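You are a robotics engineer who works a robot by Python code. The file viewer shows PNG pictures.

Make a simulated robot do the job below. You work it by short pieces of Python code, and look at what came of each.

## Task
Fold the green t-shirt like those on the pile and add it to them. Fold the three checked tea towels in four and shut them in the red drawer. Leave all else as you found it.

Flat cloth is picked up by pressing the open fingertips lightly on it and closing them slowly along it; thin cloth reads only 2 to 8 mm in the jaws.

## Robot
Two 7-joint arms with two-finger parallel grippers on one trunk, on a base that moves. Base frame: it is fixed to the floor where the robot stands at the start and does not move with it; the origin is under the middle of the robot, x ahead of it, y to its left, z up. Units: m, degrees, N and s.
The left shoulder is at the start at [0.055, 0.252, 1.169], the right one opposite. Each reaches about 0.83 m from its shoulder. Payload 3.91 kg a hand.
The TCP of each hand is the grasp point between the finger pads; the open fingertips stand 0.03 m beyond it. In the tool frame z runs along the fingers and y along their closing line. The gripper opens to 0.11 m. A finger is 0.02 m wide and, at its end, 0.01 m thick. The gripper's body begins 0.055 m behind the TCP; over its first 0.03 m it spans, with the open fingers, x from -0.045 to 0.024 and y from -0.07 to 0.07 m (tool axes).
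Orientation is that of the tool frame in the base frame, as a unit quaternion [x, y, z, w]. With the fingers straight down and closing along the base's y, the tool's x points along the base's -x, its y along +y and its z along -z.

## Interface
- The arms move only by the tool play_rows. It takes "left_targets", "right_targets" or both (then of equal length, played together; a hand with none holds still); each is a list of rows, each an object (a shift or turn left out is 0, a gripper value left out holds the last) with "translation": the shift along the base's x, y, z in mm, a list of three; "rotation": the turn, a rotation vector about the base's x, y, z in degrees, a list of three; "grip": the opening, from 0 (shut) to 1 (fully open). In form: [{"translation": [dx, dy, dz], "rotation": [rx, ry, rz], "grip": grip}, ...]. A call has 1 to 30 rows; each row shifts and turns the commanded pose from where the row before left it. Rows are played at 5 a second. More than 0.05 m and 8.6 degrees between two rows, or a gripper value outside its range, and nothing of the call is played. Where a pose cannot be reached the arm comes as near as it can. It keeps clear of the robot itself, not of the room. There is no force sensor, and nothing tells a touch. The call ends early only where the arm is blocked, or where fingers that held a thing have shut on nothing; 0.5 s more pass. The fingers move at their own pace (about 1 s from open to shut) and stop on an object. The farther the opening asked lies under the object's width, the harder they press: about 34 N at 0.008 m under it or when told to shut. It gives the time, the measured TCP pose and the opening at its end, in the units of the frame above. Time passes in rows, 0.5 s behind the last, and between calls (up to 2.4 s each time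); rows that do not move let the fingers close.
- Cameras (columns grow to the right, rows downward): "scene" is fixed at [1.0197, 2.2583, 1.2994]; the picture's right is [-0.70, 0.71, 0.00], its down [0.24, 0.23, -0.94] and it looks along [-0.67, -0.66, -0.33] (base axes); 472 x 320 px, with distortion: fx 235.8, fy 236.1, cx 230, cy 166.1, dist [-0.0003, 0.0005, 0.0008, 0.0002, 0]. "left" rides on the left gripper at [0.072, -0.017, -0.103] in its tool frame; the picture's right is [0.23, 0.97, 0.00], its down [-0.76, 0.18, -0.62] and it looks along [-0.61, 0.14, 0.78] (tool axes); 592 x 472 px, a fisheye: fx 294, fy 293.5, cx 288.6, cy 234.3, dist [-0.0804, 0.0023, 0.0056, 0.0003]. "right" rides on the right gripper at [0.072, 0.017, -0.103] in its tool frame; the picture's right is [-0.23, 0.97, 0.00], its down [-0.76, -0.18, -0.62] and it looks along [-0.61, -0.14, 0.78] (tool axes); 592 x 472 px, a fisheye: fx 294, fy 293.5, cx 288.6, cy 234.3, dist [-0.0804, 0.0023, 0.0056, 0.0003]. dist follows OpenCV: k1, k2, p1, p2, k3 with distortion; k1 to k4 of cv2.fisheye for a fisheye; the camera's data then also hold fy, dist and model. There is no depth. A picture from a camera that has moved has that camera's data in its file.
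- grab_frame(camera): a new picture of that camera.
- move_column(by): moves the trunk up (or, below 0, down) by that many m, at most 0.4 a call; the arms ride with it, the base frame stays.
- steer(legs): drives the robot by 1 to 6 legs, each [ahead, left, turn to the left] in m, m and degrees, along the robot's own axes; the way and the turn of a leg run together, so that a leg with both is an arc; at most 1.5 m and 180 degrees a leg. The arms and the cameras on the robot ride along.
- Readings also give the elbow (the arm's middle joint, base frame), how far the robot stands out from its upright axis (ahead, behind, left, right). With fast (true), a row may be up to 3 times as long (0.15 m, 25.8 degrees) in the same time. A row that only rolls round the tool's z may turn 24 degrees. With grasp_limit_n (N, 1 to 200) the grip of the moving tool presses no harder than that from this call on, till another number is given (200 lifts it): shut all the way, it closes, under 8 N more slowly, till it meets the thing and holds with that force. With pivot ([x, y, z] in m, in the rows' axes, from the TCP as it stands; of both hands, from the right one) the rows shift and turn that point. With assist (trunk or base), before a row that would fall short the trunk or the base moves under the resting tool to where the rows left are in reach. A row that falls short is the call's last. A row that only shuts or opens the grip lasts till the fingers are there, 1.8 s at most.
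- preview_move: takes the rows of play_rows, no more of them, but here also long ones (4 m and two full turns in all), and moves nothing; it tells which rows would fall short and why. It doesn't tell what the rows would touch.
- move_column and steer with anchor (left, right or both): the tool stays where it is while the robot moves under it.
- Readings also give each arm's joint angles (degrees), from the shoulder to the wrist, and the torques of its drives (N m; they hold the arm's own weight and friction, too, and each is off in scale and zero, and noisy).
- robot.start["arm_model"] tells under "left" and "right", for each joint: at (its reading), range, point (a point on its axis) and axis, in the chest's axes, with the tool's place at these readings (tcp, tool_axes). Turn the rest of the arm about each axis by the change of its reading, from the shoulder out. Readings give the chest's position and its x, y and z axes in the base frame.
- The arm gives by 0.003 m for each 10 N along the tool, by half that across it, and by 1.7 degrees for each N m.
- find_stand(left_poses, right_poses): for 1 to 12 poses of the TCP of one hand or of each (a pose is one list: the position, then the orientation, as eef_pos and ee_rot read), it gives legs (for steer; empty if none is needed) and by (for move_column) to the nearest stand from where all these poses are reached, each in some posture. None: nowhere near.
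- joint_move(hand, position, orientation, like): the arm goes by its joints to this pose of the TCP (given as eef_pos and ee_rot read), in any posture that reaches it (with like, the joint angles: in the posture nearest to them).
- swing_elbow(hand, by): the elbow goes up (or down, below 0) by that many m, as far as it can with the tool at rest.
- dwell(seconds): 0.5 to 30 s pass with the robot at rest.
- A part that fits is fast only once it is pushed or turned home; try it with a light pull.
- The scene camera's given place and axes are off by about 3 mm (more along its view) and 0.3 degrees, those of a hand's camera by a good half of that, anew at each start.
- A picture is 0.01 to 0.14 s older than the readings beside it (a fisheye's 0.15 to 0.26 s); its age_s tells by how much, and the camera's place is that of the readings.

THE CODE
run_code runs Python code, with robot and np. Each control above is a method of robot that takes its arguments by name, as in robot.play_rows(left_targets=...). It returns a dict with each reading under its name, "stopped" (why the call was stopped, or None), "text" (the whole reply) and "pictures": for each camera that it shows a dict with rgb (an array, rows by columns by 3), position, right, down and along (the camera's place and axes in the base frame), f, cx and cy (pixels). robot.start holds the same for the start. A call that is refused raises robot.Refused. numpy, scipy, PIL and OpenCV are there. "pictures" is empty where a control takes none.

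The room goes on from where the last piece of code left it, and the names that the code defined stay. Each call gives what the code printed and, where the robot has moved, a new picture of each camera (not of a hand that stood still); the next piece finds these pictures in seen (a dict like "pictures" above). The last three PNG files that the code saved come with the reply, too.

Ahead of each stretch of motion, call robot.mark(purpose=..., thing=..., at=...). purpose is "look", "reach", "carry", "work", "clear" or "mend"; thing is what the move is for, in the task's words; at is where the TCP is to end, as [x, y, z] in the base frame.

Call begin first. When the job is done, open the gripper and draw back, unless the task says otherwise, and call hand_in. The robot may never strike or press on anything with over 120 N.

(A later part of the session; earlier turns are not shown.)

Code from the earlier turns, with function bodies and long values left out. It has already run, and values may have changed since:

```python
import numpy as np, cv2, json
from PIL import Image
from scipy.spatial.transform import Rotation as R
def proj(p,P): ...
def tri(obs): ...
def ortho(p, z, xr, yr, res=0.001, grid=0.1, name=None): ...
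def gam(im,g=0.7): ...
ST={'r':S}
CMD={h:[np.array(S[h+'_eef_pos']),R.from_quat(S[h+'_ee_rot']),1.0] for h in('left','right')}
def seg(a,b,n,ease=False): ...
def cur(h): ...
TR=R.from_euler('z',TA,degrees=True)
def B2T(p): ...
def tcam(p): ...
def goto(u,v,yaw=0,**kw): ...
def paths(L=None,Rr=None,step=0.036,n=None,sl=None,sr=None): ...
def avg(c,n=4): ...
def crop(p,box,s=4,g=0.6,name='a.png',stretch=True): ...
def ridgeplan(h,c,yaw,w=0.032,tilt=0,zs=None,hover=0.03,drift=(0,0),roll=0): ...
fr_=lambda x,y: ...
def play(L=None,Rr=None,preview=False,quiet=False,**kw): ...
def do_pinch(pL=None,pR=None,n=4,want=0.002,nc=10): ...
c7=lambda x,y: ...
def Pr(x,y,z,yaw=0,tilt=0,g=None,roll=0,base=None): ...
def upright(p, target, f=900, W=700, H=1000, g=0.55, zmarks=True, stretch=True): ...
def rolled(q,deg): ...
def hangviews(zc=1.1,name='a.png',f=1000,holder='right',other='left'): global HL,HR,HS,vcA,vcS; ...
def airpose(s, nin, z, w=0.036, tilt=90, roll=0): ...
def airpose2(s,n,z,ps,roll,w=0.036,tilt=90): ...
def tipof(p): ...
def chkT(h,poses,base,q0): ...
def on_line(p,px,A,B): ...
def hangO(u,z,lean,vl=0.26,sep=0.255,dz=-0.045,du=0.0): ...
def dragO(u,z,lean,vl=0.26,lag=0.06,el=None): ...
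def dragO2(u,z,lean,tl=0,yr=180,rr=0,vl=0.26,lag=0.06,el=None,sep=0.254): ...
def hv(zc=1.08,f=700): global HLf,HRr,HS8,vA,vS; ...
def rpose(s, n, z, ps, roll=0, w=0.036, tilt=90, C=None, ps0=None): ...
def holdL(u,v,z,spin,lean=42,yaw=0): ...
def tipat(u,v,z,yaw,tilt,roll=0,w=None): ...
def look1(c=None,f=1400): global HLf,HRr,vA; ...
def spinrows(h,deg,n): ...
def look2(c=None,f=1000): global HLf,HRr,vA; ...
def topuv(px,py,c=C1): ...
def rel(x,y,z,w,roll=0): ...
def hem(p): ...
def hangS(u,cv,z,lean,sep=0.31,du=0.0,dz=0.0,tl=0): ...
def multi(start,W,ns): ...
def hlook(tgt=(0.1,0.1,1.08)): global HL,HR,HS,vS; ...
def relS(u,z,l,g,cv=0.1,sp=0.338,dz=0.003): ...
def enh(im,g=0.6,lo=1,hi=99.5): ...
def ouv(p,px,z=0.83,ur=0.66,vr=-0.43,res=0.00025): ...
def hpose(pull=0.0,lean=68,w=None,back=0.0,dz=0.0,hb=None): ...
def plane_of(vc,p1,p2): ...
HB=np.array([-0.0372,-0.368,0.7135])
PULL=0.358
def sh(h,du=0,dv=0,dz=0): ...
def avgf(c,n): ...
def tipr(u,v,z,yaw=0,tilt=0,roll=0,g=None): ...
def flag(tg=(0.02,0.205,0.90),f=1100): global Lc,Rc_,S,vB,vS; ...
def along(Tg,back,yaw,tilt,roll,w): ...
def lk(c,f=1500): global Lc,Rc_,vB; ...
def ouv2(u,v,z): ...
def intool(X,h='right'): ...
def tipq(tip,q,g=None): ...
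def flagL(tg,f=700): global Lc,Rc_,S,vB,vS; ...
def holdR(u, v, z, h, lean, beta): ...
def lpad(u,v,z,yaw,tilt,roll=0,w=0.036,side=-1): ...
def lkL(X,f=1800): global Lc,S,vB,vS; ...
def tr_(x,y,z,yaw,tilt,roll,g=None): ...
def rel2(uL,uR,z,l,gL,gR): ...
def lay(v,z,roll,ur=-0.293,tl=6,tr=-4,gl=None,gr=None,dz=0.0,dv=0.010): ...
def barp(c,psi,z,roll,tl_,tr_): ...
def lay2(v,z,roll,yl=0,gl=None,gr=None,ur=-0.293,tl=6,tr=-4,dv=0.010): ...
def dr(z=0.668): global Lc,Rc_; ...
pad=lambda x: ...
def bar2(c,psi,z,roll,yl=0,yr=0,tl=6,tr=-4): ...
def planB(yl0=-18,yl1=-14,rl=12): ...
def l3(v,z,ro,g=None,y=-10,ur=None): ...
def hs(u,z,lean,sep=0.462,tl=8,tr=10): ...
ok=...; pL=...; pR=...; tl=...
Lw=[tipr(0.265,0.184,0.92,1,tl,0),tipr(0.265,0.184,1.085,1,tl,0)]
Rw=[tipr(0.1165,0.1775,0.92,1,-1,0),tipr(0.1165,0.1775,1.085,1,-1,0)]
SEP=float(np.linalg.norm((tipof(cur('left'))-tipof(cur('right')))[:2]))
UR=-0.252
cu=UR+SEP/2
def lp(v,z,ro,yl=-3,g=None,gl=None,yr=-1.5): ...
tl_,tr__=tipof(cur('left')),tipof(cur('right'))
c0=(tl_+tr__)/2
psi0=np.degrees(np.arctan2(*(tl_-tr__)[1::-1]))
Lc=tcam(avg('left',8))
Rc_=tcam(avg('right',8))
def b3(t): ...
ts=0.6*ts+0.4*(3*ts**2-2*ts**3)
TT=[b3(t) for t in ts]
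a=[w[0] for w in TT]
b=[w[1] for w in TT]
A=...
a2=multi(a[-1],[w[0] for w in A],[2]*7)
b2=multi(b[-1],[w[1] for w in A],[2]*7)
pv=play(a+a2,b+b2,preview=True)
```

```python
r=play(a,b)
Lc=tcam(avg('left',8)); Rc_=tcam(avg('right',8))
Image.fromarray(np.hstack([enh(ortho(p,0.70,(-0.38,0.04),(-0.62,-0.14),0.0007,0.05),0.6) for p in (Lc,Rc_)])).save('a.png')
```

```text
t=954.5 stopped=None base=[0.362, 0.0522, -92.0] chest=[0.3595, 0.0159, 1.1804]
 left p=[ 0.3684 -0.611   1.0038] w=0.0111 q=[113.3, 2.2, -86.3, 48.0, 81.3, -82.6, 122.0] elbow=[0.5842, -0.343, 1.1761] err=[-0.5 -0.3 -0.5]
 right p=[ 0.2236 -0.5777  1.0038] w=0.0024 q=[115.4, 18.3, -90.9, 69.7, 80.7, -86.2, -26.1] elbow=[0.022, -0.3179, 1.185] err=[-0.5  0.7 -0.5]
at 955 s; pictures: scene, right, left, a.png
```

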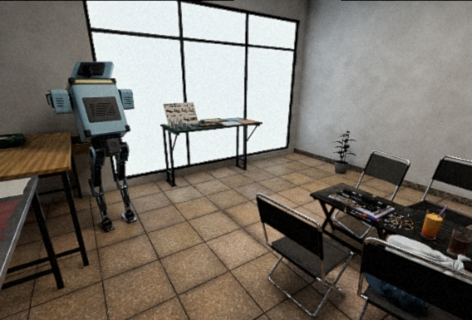

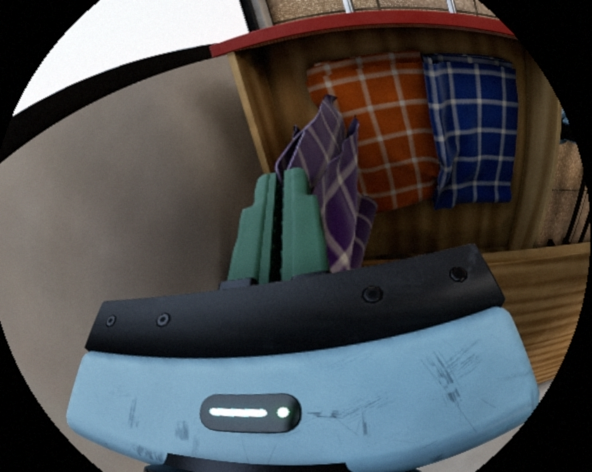

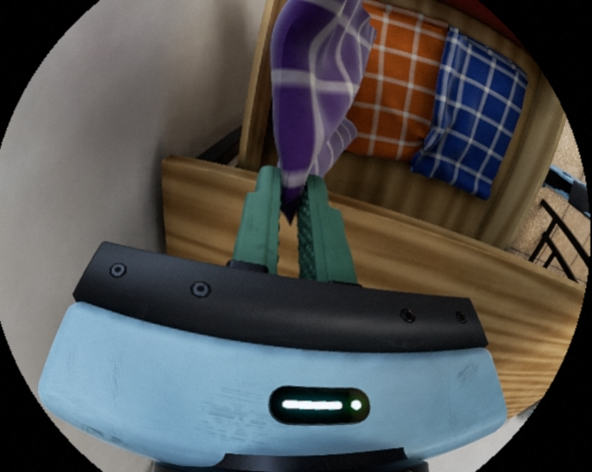

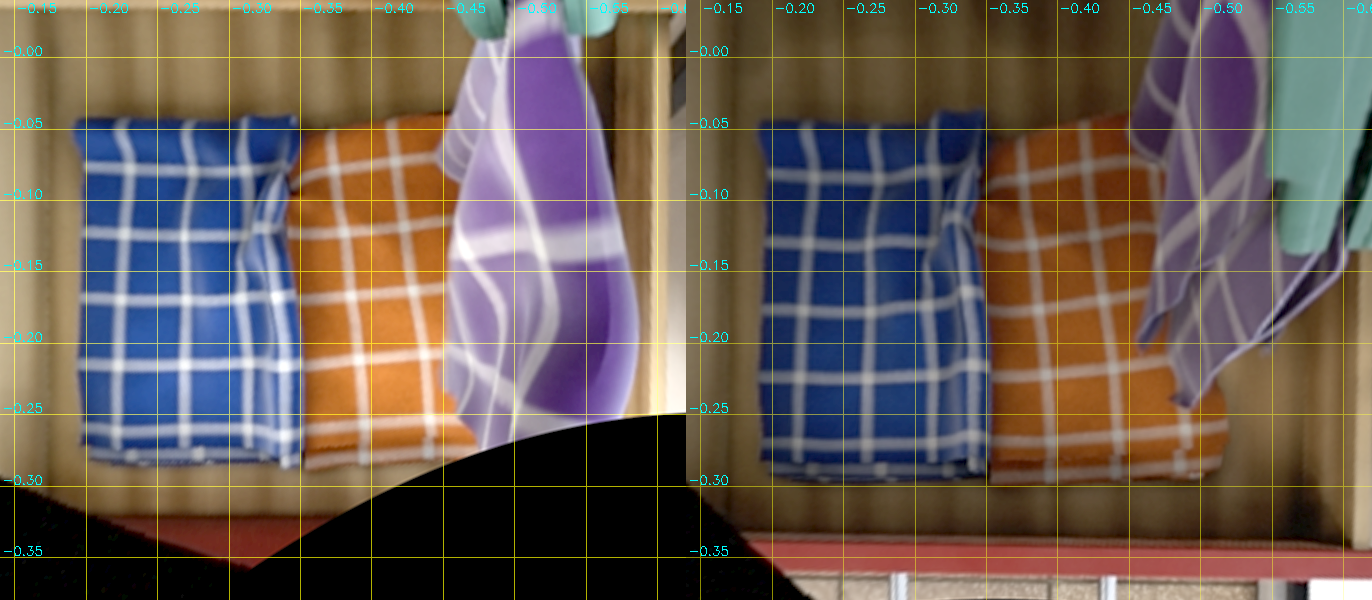

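```python
A=[lp(v,z,ro,y) for v,z,ro,y in [(-0.512,0.96,-12,-3),(-0.492,0.942,-12,-3),(-0.458,0.928,-11,-3),(-0.418,0.899,-10,-4),(-0.37,0.853,-10,-6),(-0.32,0.798,-10,-8),(-0.278,0.75,-10,-10),(-0.25,0.72,-10,-10)]]
a2=multi(cur('left'),[w[0] for w in A],[2]*8); b2=multi(cur('right'),[w[1] for w in A],[2]*8)
pv=play(a2,b2,preview=True)
if 'every row' in pv['text']:
    r=play(a2,b2)
    Lc=tcam(avg('left',8)); Rc_=tcam(avg('right',8))
    Image.fromarray(np.hstack([enh(ortho(p,0.69,(-0.38,0.04),(-0.60,-0.12),0.0007,0.05),0.6) for p in (Lc,Rc_)])).save('a.png')
```

```text
PREVIEW every row is in reach
t=959.8 stopped=None base=[0.362, 0.0522, -92.0] chest=[0.3596, 0.016, 1.1806]
 left p=[ 0.4201 -0.379   0.75  ] w=0.0111 q=[90.8, 25.0, -105.1, 102.1, 54.1, -67.4, 156.7] elbow=[0.717, -0.3002, 1.0471] err=[-1.   0.6  0.5]
 right p=[ 0.2758 -0.3466  0.7496] w=0.0024 q=[89.8, 22.7, -105.9, 105.3, 51.8, -76.4, 14.8] elbow=[-0.0031, -0.2811, 1.039] err=[-0.   0.5  0.1]
at 960 s; pictures: scene, right, left, a.png
```

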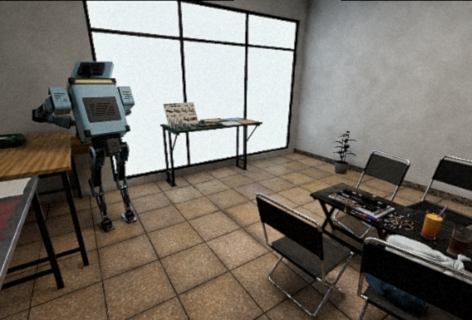

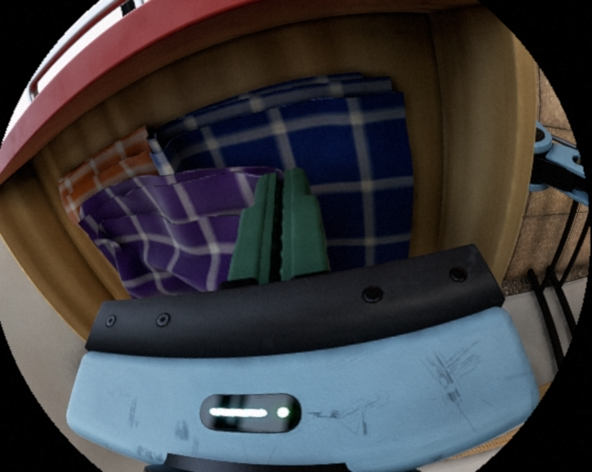

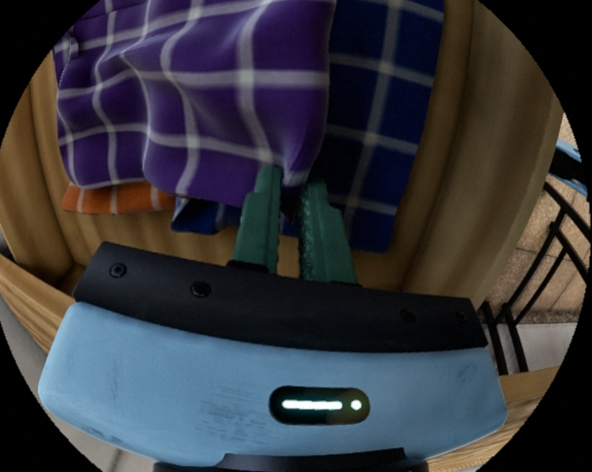

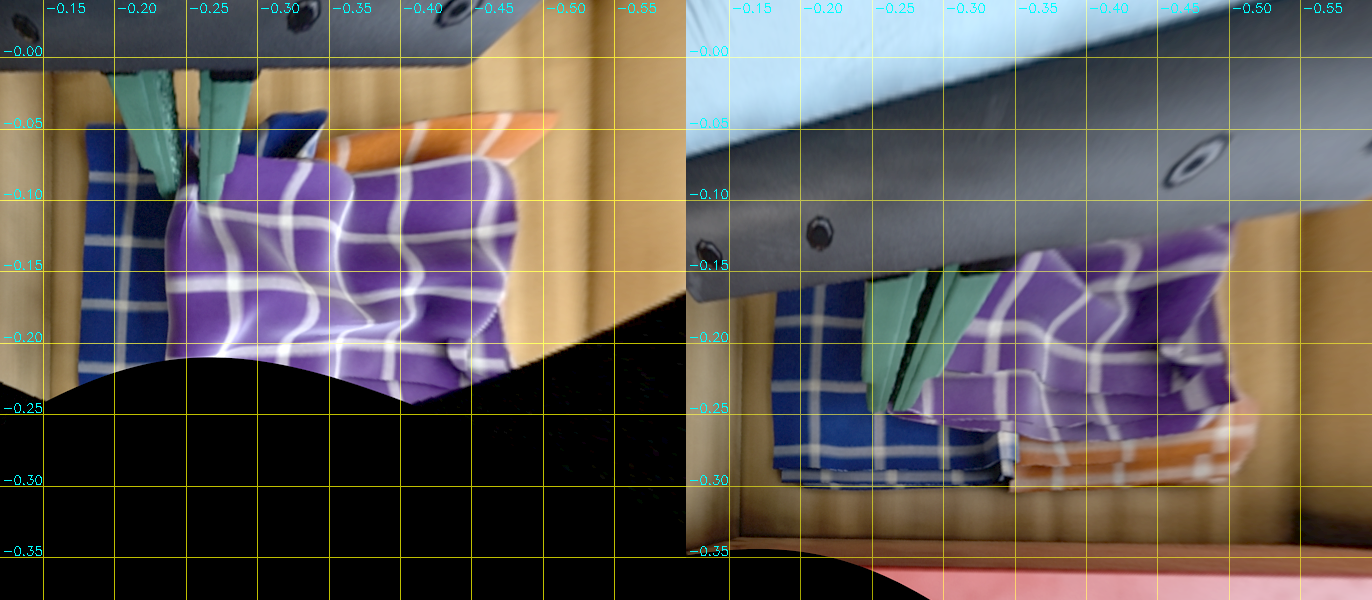

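```python
A=[lp(-0.238,0.707,-10,-10),lp(-0.229,0.70,-10,-10)]
a=multi(cur('left'),[w[0] for w in A],[2,2]); b=multi(cur('right'),[w[1] for w in A],[2,2])
B=[lp(-0.229,0.70,-10,-10,0.0,0.0),lp(-0.221,0.701,-9,-10,0.020,0.028),lp(-0.215,0.707,-8,-10,0.030,0.038),lp(-0.212,0.745,-5,-10,0.032,0.04),lp(-0.24,0.82,-2,-8,0.036,0.04),lp(-0.31,0.89,0,-5,0.05,0.04)]
a2=multi(a[-1],[w[0] for w in B],[1,3,1,2,2,3]); b2=multi(b[-1],[w[1] for w in B],[1,3,1,2,2,3])
pv=play(a+a2,b+b2,preview=True)
if 'every row' in pv['text']:
    play(a,b)
    robot.mark(purpose='clear',thing='purple checked tea towel in the red drawer',at=list(b2[-1][0]))
    r=play(a2,b2)
    Lc=tcam(avg('left',12)); Rc_=tcam(avg('right',16))
    Image.fromarray(np.hstack([enh(ortho(p,0.69,(-0.38,0.04),(-0.58,-0.10),0.0007,0.05),0.6) for p in (Lc,Rc_)])).save('a.png')
    crop(Rc_,(120,20,470,300),s=4,g=0.6,name='b.png')
```

```text
PREVIEW every row is in reach
t=960.9 stopped=None base=[0.362, 0.0522, -92.0] chest=[0.3595, 0.016, 1.1805]
 left p=[ 0.4247 -0.3591  0.7294] w=0.0111 q=[87.9, 25.6, -106.3, 103.3, 50.0, -66.9, 159.1] elbow=[0.7211, -0.292, 1.0319] err=[-1.   0.  -0.1]
 right p=[ 0.2795 -0.3267  0.729 ] w=0.0024 q=[87.0, 21.9, -107.4, 105.5, 48.3, -76.2, 17.5] elbow=[0.002, -0.2751, 1.024] err=[-0.9 -0.1 -0.5]
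t=963.8 stopped=None base=[0.362, 0.0522, -92.0] chest=[0.3596, 0.0158, 1.1803]
 left p=[ 0.4046 -0.4422  0.9202] w=0.0408 q=[106.6, 20.8, -92.0, 93.4, 83.6, -86.1, 146.6] elbow=[0.6918, -0.3322, 1.1349] err=[-1.4  0.8  0.2]
 right p=[ 0.261  -0.4105  0.9198] w=0.0498 q=[105.3, 26.5, -91.0, 102.1, 82.4, -88.1, -1.5] elbow=[-0.0229, -0.3, 1.1292] err=[-0.5  0.2 -0.2]
at 964 s; pictures: scene, right, left, a.png, b.png
```

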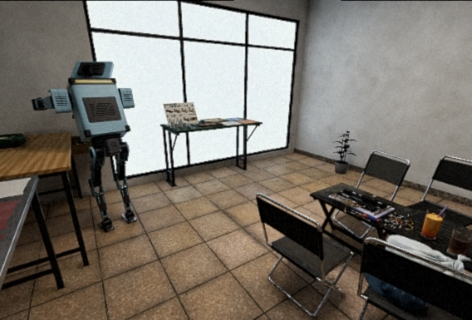

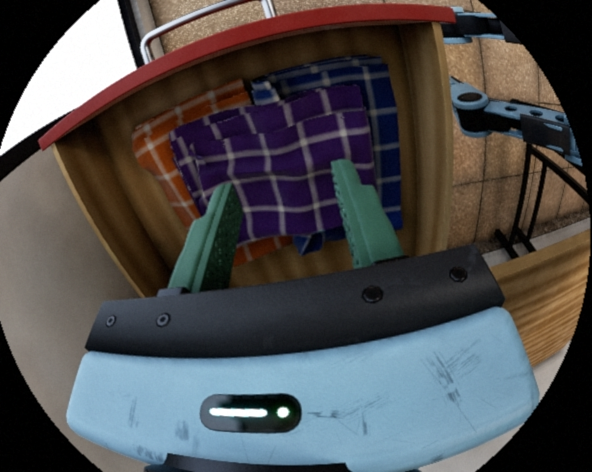

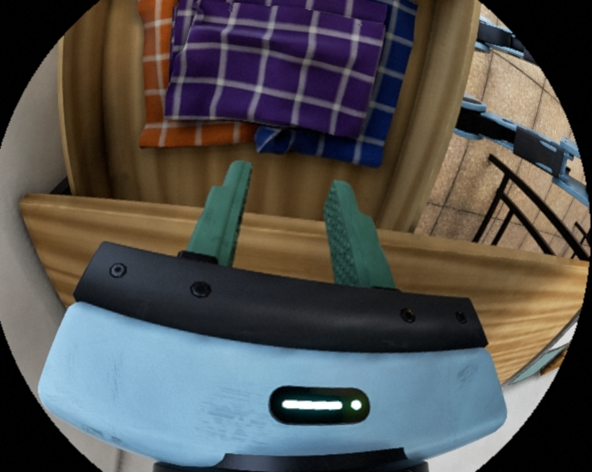

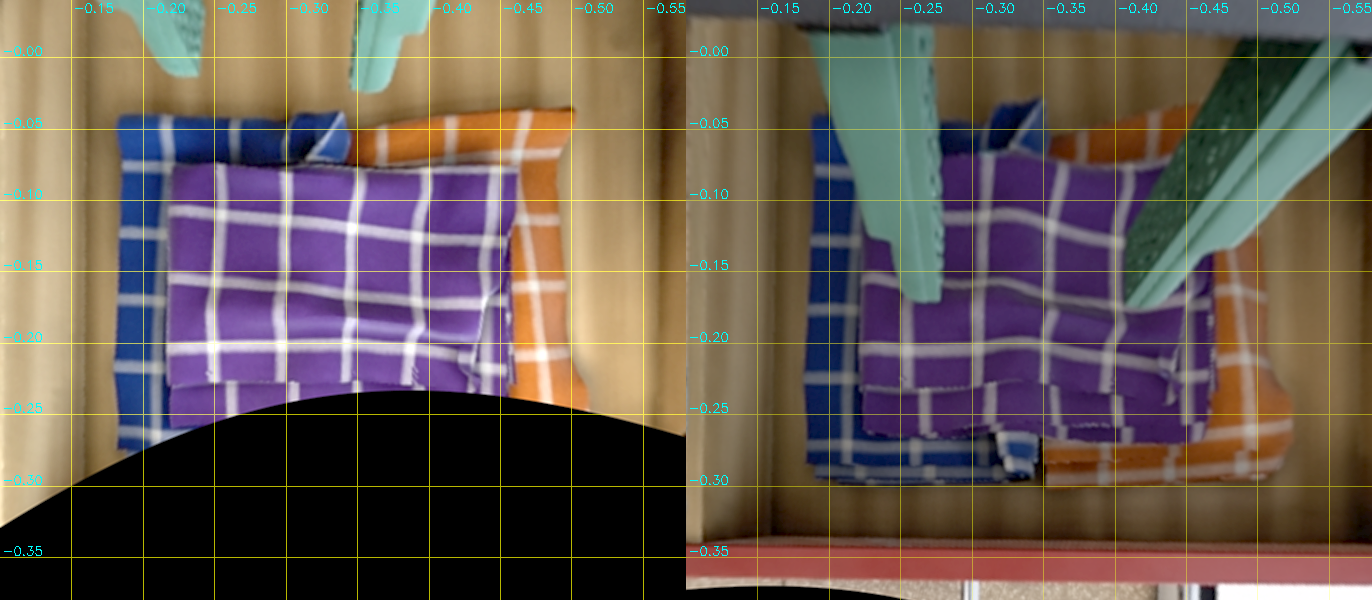

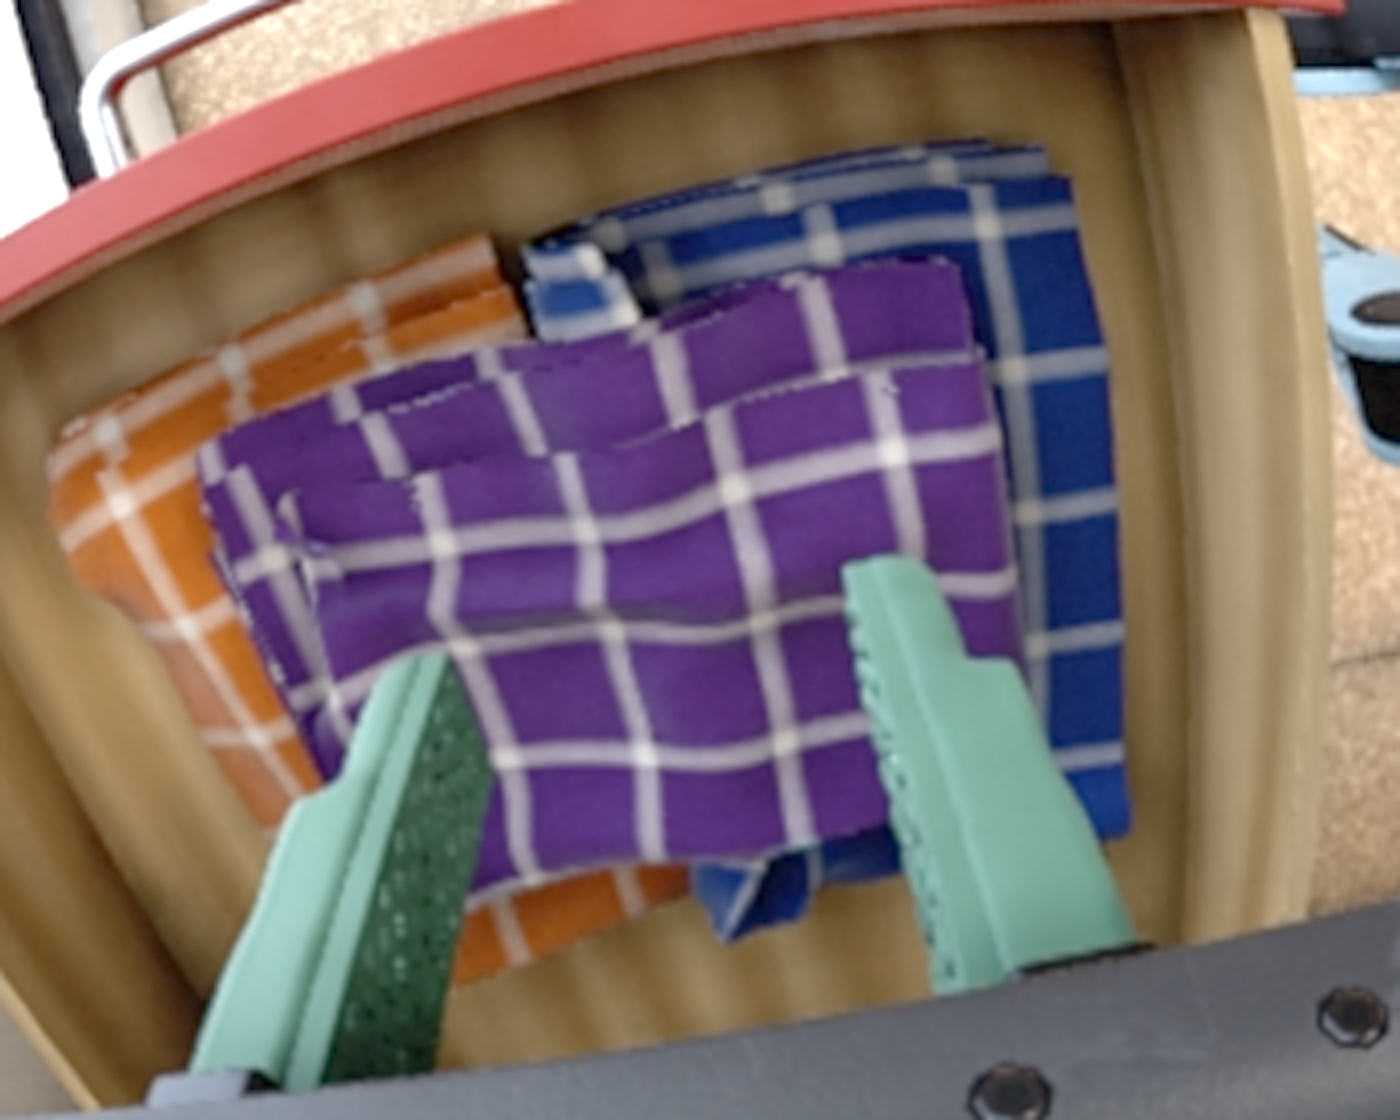

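```python
def o2p(cam,x,y,off=0,z=0.69):
    return proj(cam,[0.04-y*0.0007,-0.10-(x-off)*0.0007,z])[0]
prs=[((284,221),(985,217)),((352,234),(1056,230)),((282,288),(984,290)),((352,297),(1053,298)),((211,345),(908,350)),((282,345),(984,347)),((347,346),(1047,350)),((412,350),(1110,358)),((347,112),(1043,98)),((287,167),(988,153)),((357,168),(1059,155))]
for p1,p2 in prs:
    X,e=tri([(Lc,o2p(Lc,*p1)),(Rc_,o2p(Rc_,*p2,off=686))]); print(X.round(3),np.round(e,4))
print(HB,PULL)
Image.fromarray(enh(ortho(Rc_,0.7135,(-0.46,-0.30),(-0.60,-0.14),0.0004,0.02),0.7)).save('a.png')
```

```text
[-0.119 -0.304  0.703] [0.0047 0.0047]
[-0.128 -0.351  0.703] [0.0057 0.0057]
[-0.163 -0.303  0.695] [0.0056 0.0056]
[-0.169 -0.351  0.695] [0.0051 0.0051]
[-0.203 -0.251  0.687] [0.0041 0.0041]
[-0.203 -0.303  0.694] [0.0056 0.0056]
[-0.204 -0.348  0.69 ] [0.0051 0.0051]
[-0.207 -0.395  0.682] [0.0047 0.0047]
[-0.049 -0.343  0.714] [0.0023 0.0023]
[-0.086 -0.306  0.717] [0.0038 0.0038]
[-0.086 -0.352  0.715] [0.0043 0.0043]
[-0.0372 -0.368   0.7135] 0.358
at 964 s; pictures: a.png
```

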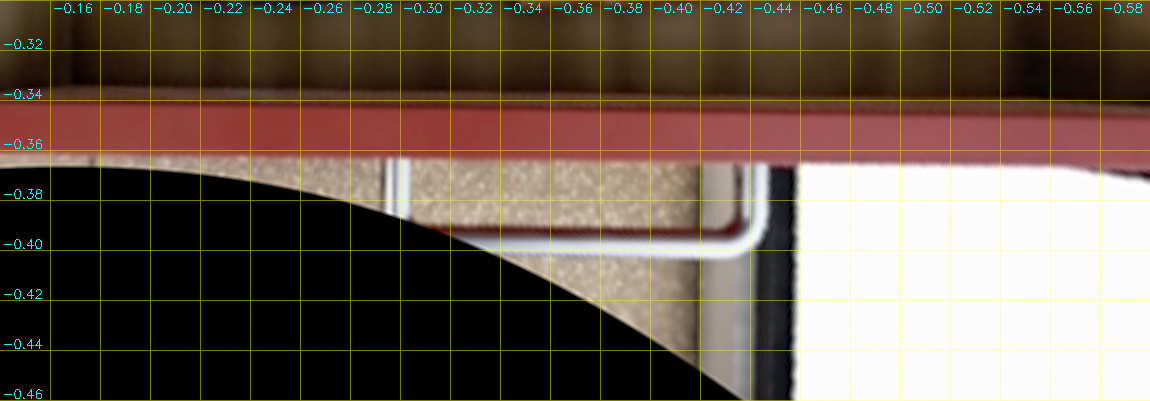

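```python
P0=0.3595
WR=[tipr(-0.33,-0.345,0.875,35,0,-12,0.036),tipr(-0.405,-0.366,0.82,78,0,-24,0.03),hpose(P0,28,0.028,back=0.05)]
WL=[tipr(0.0,-0.25,0.93,-25,8,0,0.06),tipr(0.10,-0.19,0.95,-50,15,0,0.07)]
a,b=paths(WL,WR); print(len(a))
t=np.linspace(0,1,17)[1:]; s=0.4*t+0.6*(3*t*t-2*t**3)
push=[hpose(P0+(0.008-P0)*x,28+5*x,0.0) for x in s]
bb=b+seg(b[-1],hpose(P0,28,0.028),2)+push[1::2]+[hpose(0,33,0.0),hpose(0,33,0.03,back=0.06)]
pv=play(a+[a[-1]]*(len(bb)-len(a)),bb,preview=True); print(len(bb))
```

```text
16
PREVIEW every row is in reach
28
at 964 s; pictures: scene
```

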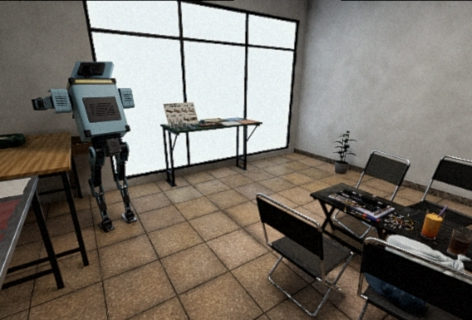

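```python
robot.mark(purpose='reach',thing='handle of the red drawer',at=list(hpose(P0,28)[0]))
r=play(a,b)
Lc=tcam(avg('left',8)); Rc_=tcam(avg('right',12))
im=Rc_['rgb'].copy()
for v in np.arange(-0.42,-0.31,0.02):
    q=proj(Rc_,[HB[0]-P0,v,HB[2]])[0]; cv2.circle(im,(int(round(q[0])),int(round(q[1]))),1,(255,255,0),-1)
Image.fromarray(gam(cv2.resize(im[0:330,120:480],None,fx=3,fy=3,interpolation=cv2.INTER_CUBIC),0.7)).save('a.png')
```

```text
t=967.5 stopped=None base=[0.362, 0.0522, -92.0] chest=[0.3594, 0.016, 1.1806]
 left p=[ 0.6263 -0.3632  0.9788] w=0.0690 q=[117.3, 62.5, -96.9, 133.2, 74.6, -88.8, 100.3] elbow=[0.8871, -0.198, 1.182] err=[-0.8  0.1 -0.2]
 right p=[ 0.078  -0.4288  0.7686] w=0.0288 q=[87.4, 55.7, -95.5, 91.2, 98.7, -44.4, -144.2] elbow=[-0.1561, -0.1782, 1.0782] err=[-0.7  0.5  0.4]
at 967 s; pictures: scene, right, left, a.png
```

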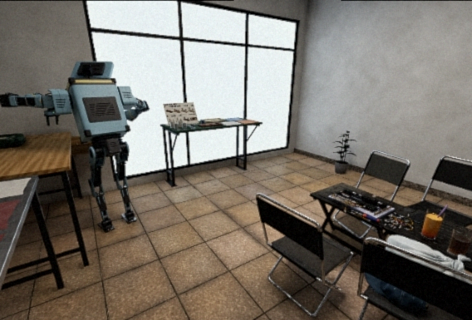

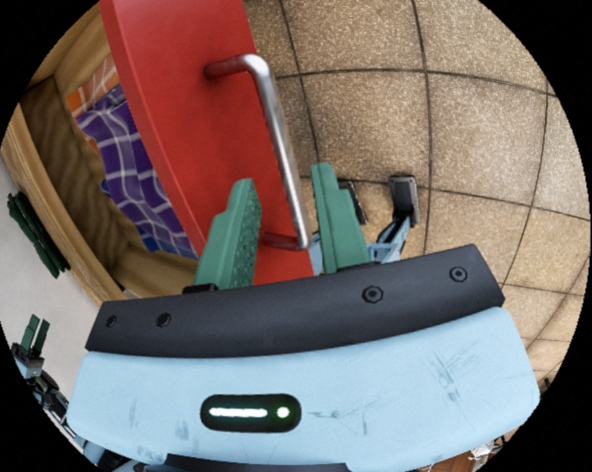

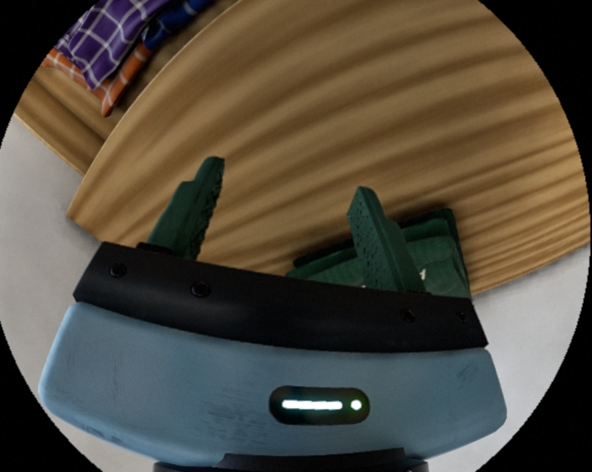

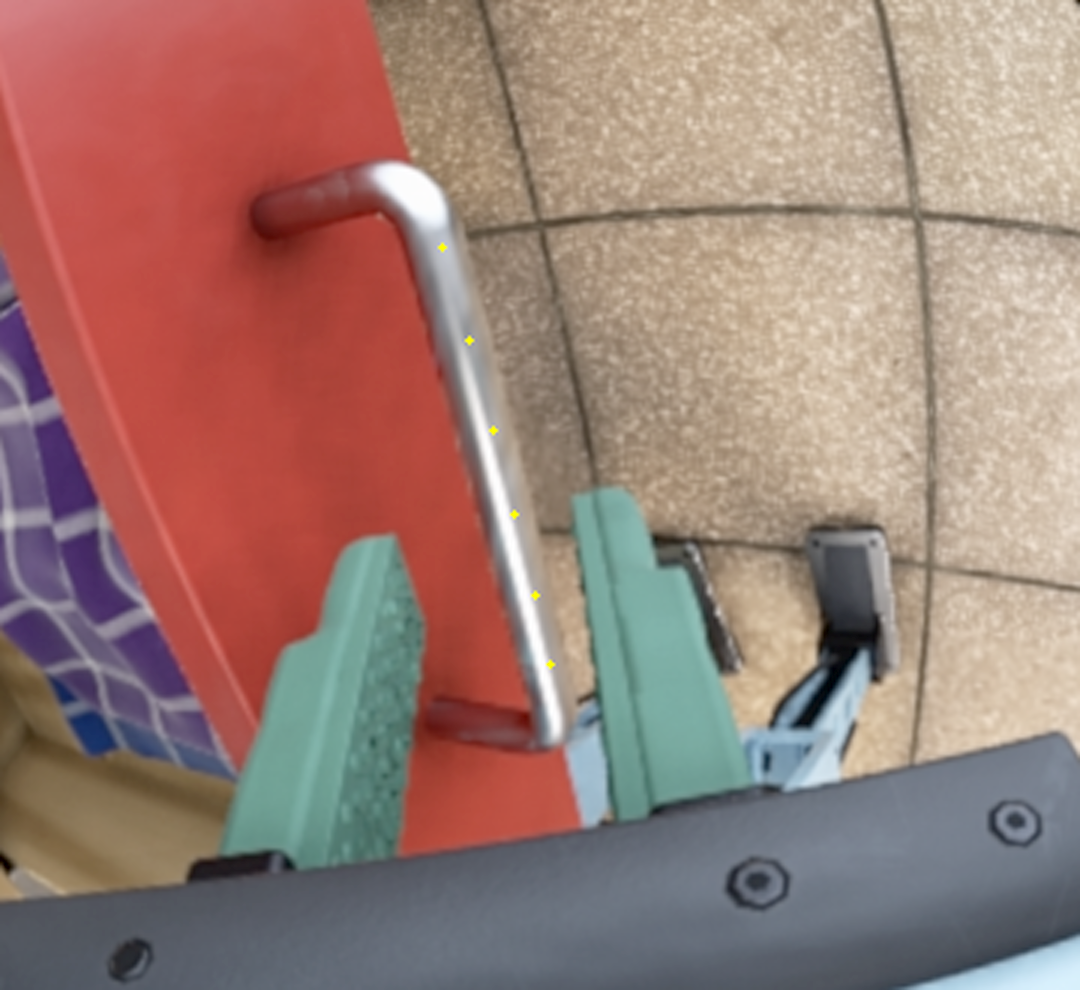

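```python
P0=0.3585
r=play(None,seg(cur('right'),hpose(P0,28,0.027),3)+[hpose(P0,28,0.0)])
print(r['right_width'])
if 0.005<r['right_width']<0.016:
    robot.mark(purpose='work',thing='push the red drawer shut',at=list(hpose(0,33)[0]))
    t=np.linspace(0,1,19)[1:]; s=0.3*t+0.7*(3*t*t-2*t**3)
    push=[hpose(P0+(0.012-P0)*x,28+5*x,0.0) for x in s]
    r=play(None,push)
    print(TR.inv().apply(np.array(r['right_eef_pos'])-CMD['right'][0]).round(4), r['right_joint torques'])
    Lc=tcam(avg('left',8)); Rc_=tcam(avg('right',12))
```

```text
t=969.0 stopped=None base=[0.362, 0.0522, -92.0] chest=[0.3598, 0.0161, 1.1806]
 left p=[ 0.6265 -0.3633  0.9786] w=0.0690 q=[117.2, 62.4, -96.8, 133.1, 74.6, -88.8, 100.4] elbow=[0.8871, -0.198, 1.182] err=[-0.6  0.  -0.4]
 right p=[ 0.103 -0.435  0.725] w=0.0117 q=[83.1, 49.3, -95.5, 84.8, 97.0, -40.9, -144.3] elbow=[-0.1309, -0.1951, 1.0499] err=[ 0.4 -0.4  0.9]
0.0117
t=973.0 stopped=None base=[0.362, 0.0521, -92.0] chest=[0.3594, 0.0155, 1.1805]
 left p=[ 0.6258 -0.3637  0.9787] w=0.0690 q=[117.3, 62.4, -96.8, 133.1, 74.7, -88.9, 100.4] elbow=[0.8871, -0.198, 1.182] err=[-1.3 -0.4 -0.3]
 right p=[ 0.4352 -0.5115  0.7233] w=0.0117 q=[83.9, -2.0, -93.9, 44.2, 93.2, -40.6, -131.5] elbow=[0.141, -0.2849, 1.0091] err=[-4.6 -1.5 -0.3]
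[-0.0042 -0.0025 -0.0003] [18.8, -6.24, 5.89, 5.3, 0.71, 0.37, -0.33]
at 973 s; pictures: scene, right
```

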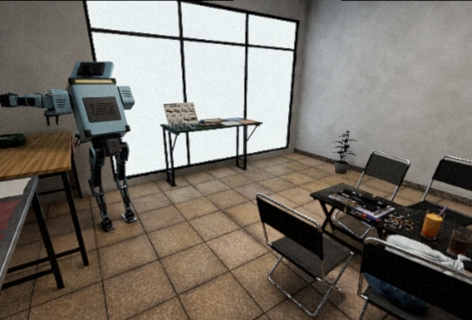

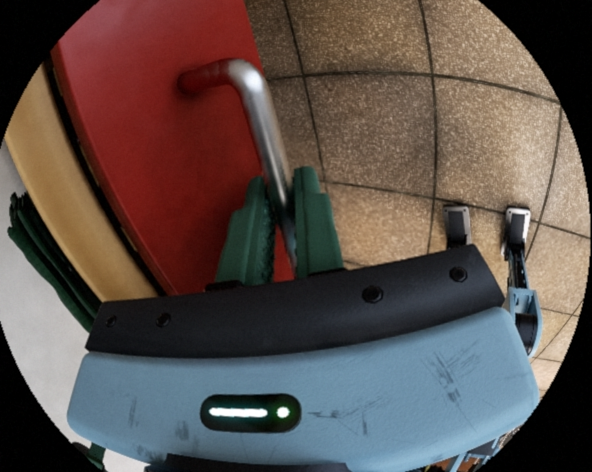

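```python
def meas():
    r=ST['r']; q=R.from_quat(r['right_ee_rot']); c=B2T(np.array(r['right_eef_pos'])+q.apply([0,0,0.012])); return c, TR.inv().apply(np.array(r['right_eef_pos'])-CMD['right'][0])
print(meas())
r=play(None,seg(cur('right'),hpose(-0.003,33,0.0),4),quiet=True); c1,e1=meas(); print(c1.round(4),e1.round(4),r['right_joint torques'])
if e1[0]>-0.0065:
    r=play(None,seg(cur('right'),hpose(-0.007,33,0.0),2),quiet=True); c2,e2=meas(); print(c2.round(4),e2.round(4),r['right_joint torques'])
Rc_=tcam(avg('right',12)); crop(Rc_,(0,20,330,320),s=3,g=0.6,name='a.png')
```

```text
(array([-0.0534, -0.3705,  0.7132]), array([-0.0042, -0.0025, -0.0003]))
[-0.0412 -0.3704  0.7131] [-0.0069 -0.0024 -0.0004] [19.64, -8.93, 5.9, 6.05, 0.68, 1.3, -0.29]
at 974 s; pictures: scene, right, a.png
```

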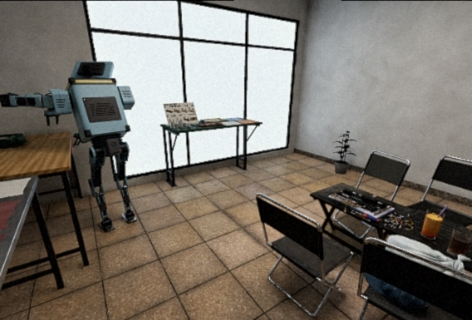

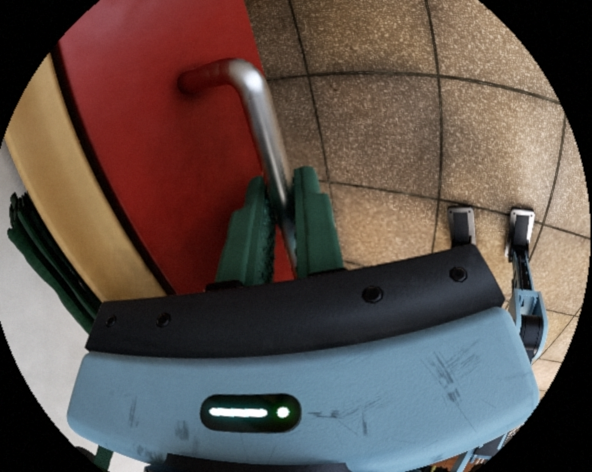

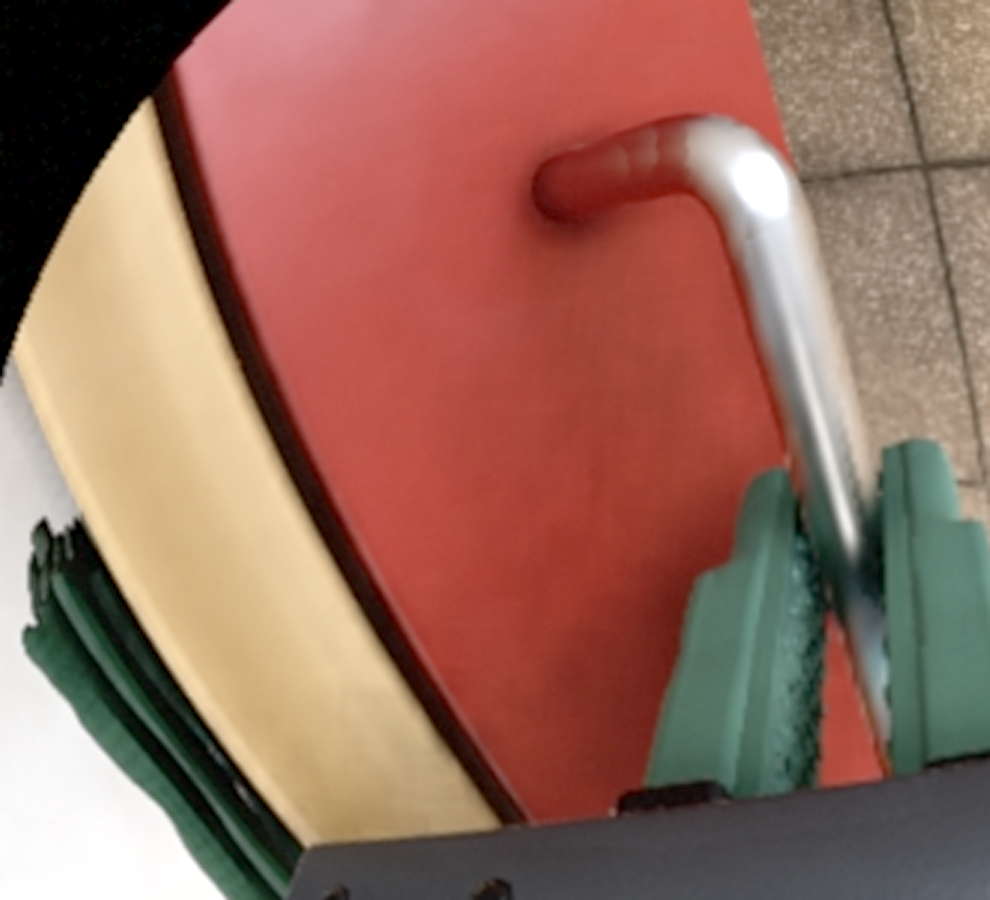

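```python
r=play(None,seg(cur('right'),hpose(-0.0062,33,0.0),2),quiet=True); c2,e2=meas(); print(c2.round(4),e2.round(4),r['right_joint torques'])
Rc2=tcam(avg('right',12))
Image.fromarray(np.hstack([crop(Rc_,(0,20,200,320),s=3,g=0.6,name=None),crop(Rc2,(0,20,200,320),s=3,g=0.6,name=None)])).save('a.png')
```

```text
[-0.0412 -0.3704  0.713 ] [-0.01   -0.0024 -0.0004] [20.61, -12.65, 7.52, 6.51, 1.03, 2.59, -0.22]
at 975 s; pictures: scene, a.png
```

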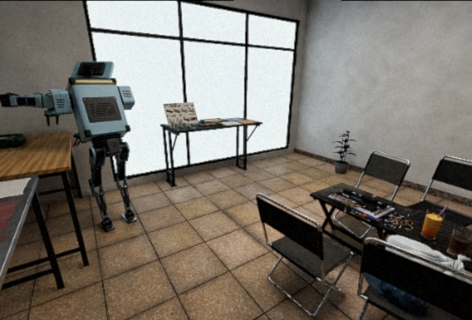

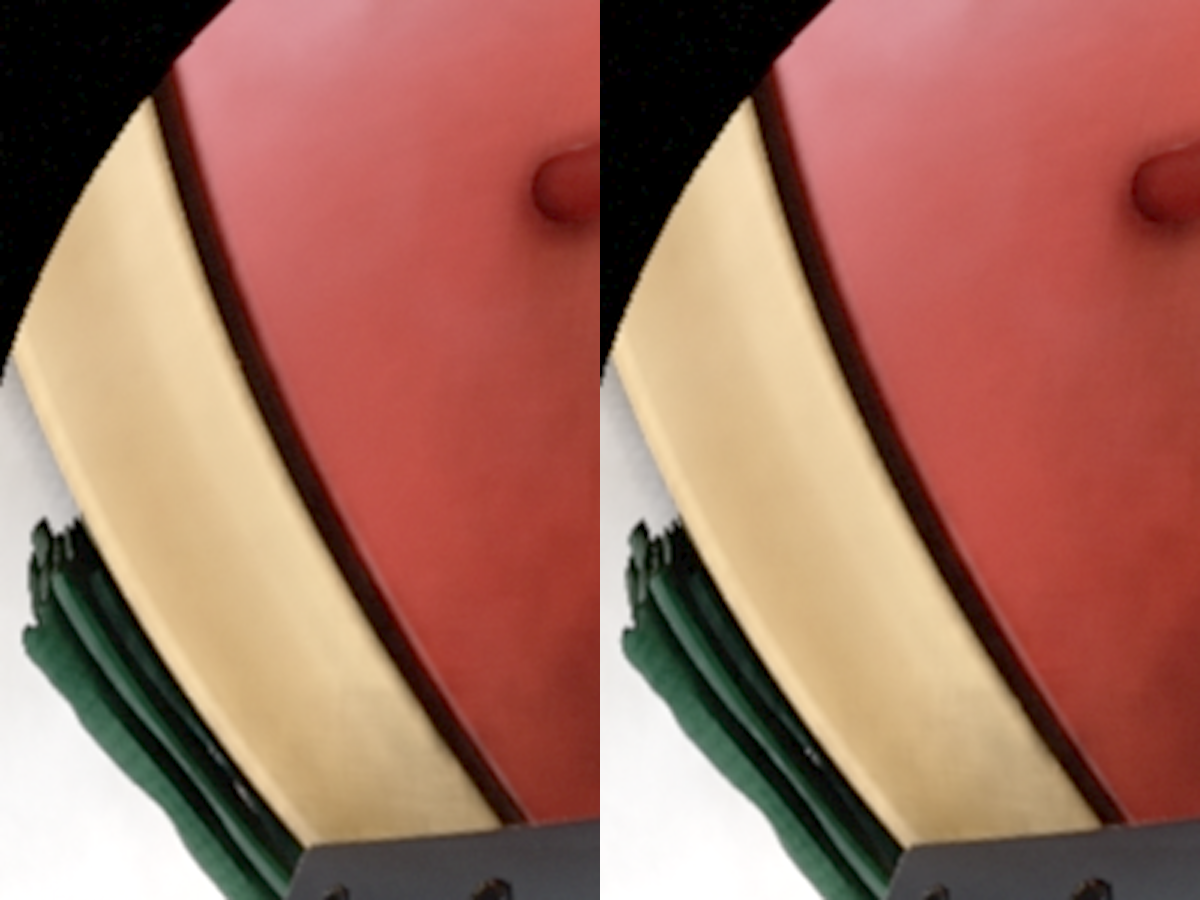

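```python
fin=tipr(-0.17,-0.30,0.93,60,0,-10,0.10)
robot.mark(purpose='clear',thing='red drawer, shut',at=list(fin[0]))
hb2=np.array([-0.0412,-0.3700,0.7131])
rows=[hpose(0.0,33,0.0,hb=hb2),hpose(0.0,33,0.026,hb=hb2),hpose(0.0,33,0.026,hb=hb2)]
rows+=multi(rows[-1],[hpose(0.0,33,0.028,back=0.055,hb=hb2)],[3])
_,b=paths(None,[tipr(-0.115,-0.35,0.83,80,0,-24,0.06),fin],sr=rows[-1])
rows+=b
lf=seg(cur('left'),tipr(0.06,-0.15,0.96,-50,15,0,0.10),len(rows))
pv=play(lf,rows,preview=True)
if 'every row' in pv['text']:
    r=play(lf,rows)
    Lc=tcam(avg('left',12)); Rc_=tcam(avg('right',12)); S=tcam(avg('scene',20))
    l_,_=upright(Lc,[0.5,-0.26,0.83],f=1100,W=800,H=600,g=0.6,zmarks=False); r_,_=upright(Rc_,[-0.01,-0.37,0.73],f=600,W=800,H=600,g=0.6,zmarks=False)
    Image.fromarray(np.hstack([l_,r_])).save('a.png')
    crop(S,(0,90,140,230),s=6,g=0.6,name='b.png')
```

```text
PREVIEW every row is in reach
t=977.7 stopped=None base=[0.362, 0.0522, -92.0] chest=[0.3595, 0.0155, 1.1798]
 left p=[ 0.5958 -0.3153  0.9889] w=0.0999 q=[117.9, 59.2, -95.0, 142.3, 76.9, -93.2, 111.6] elbow=[0.8758, -0.2132, 1.186] err=[-1.   0.3 -0.1]
 right p=[ 0.3385 -0.4148  0.9603] w=0.0999 q=[117.4, 19.0, -99.2, 102.6, 86.2, -73.1, -54.5] elbow=[0.0182, -0.3169, 1.192] err=[-0.8  0.4  0.8]
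at 978 s; pictures: scene, right, left, a.png, b.png
```

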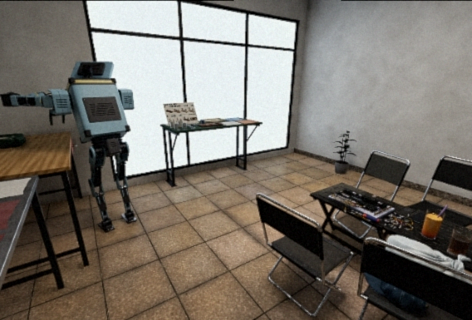

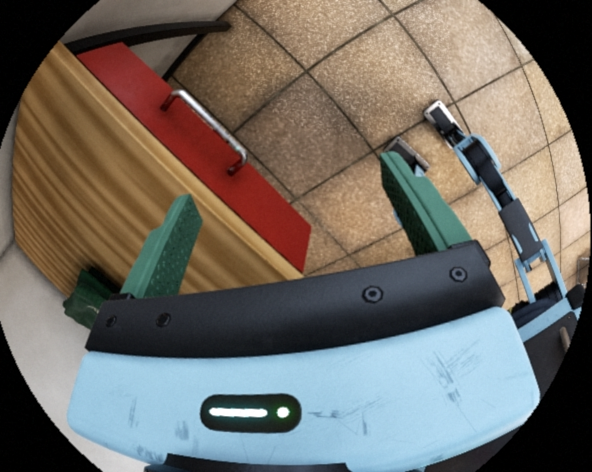

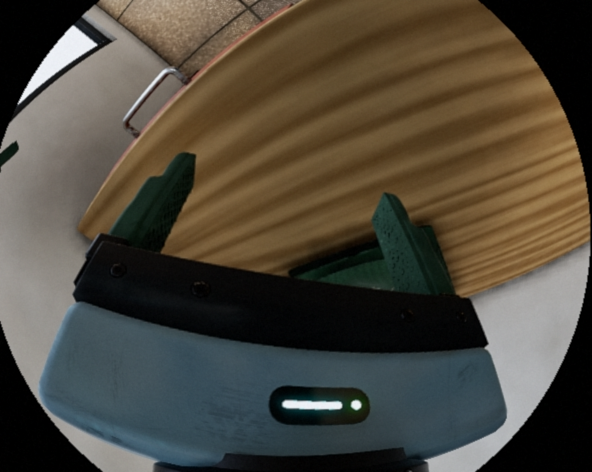

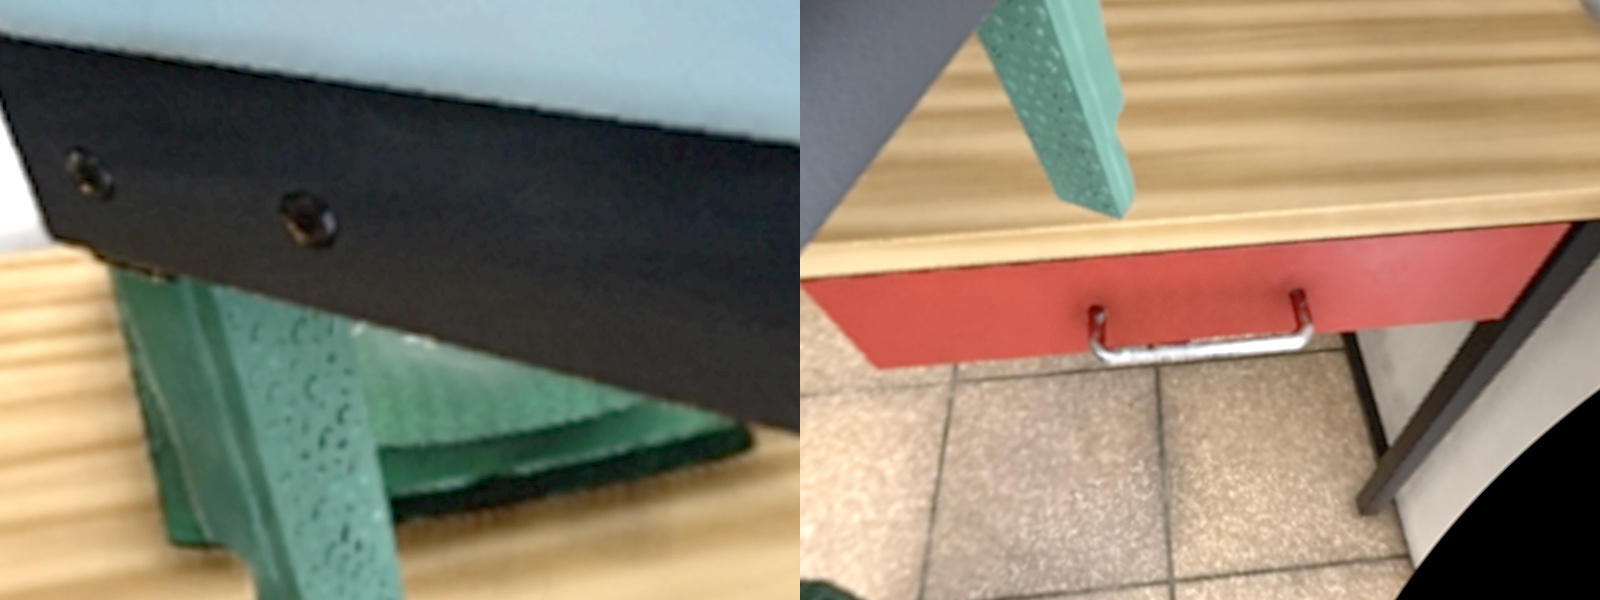

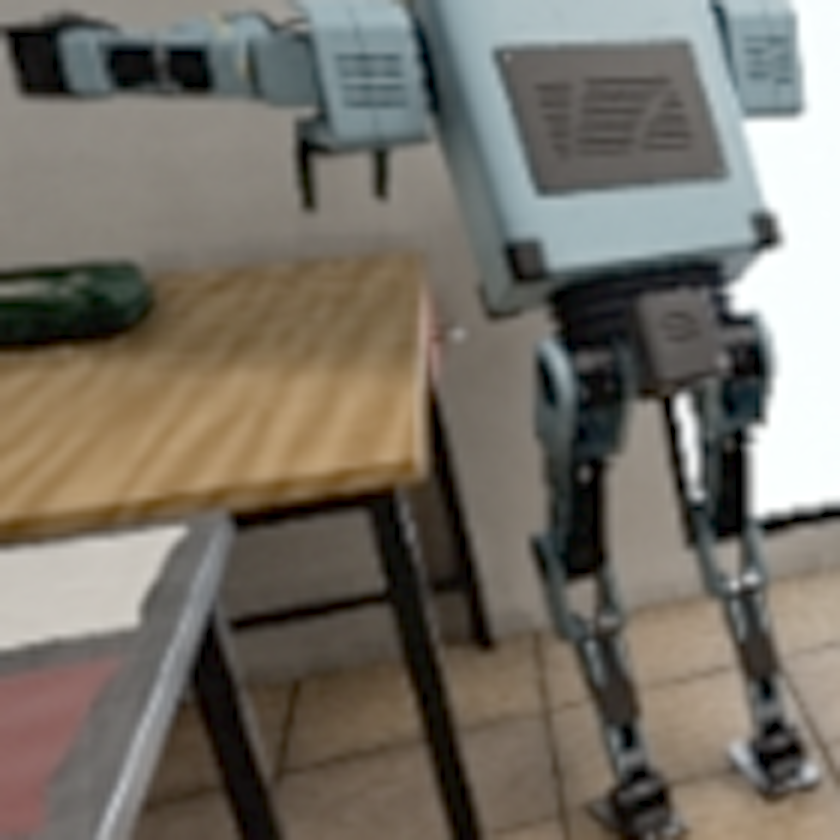

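Request:
hand_in()

```text
Handed in.
```

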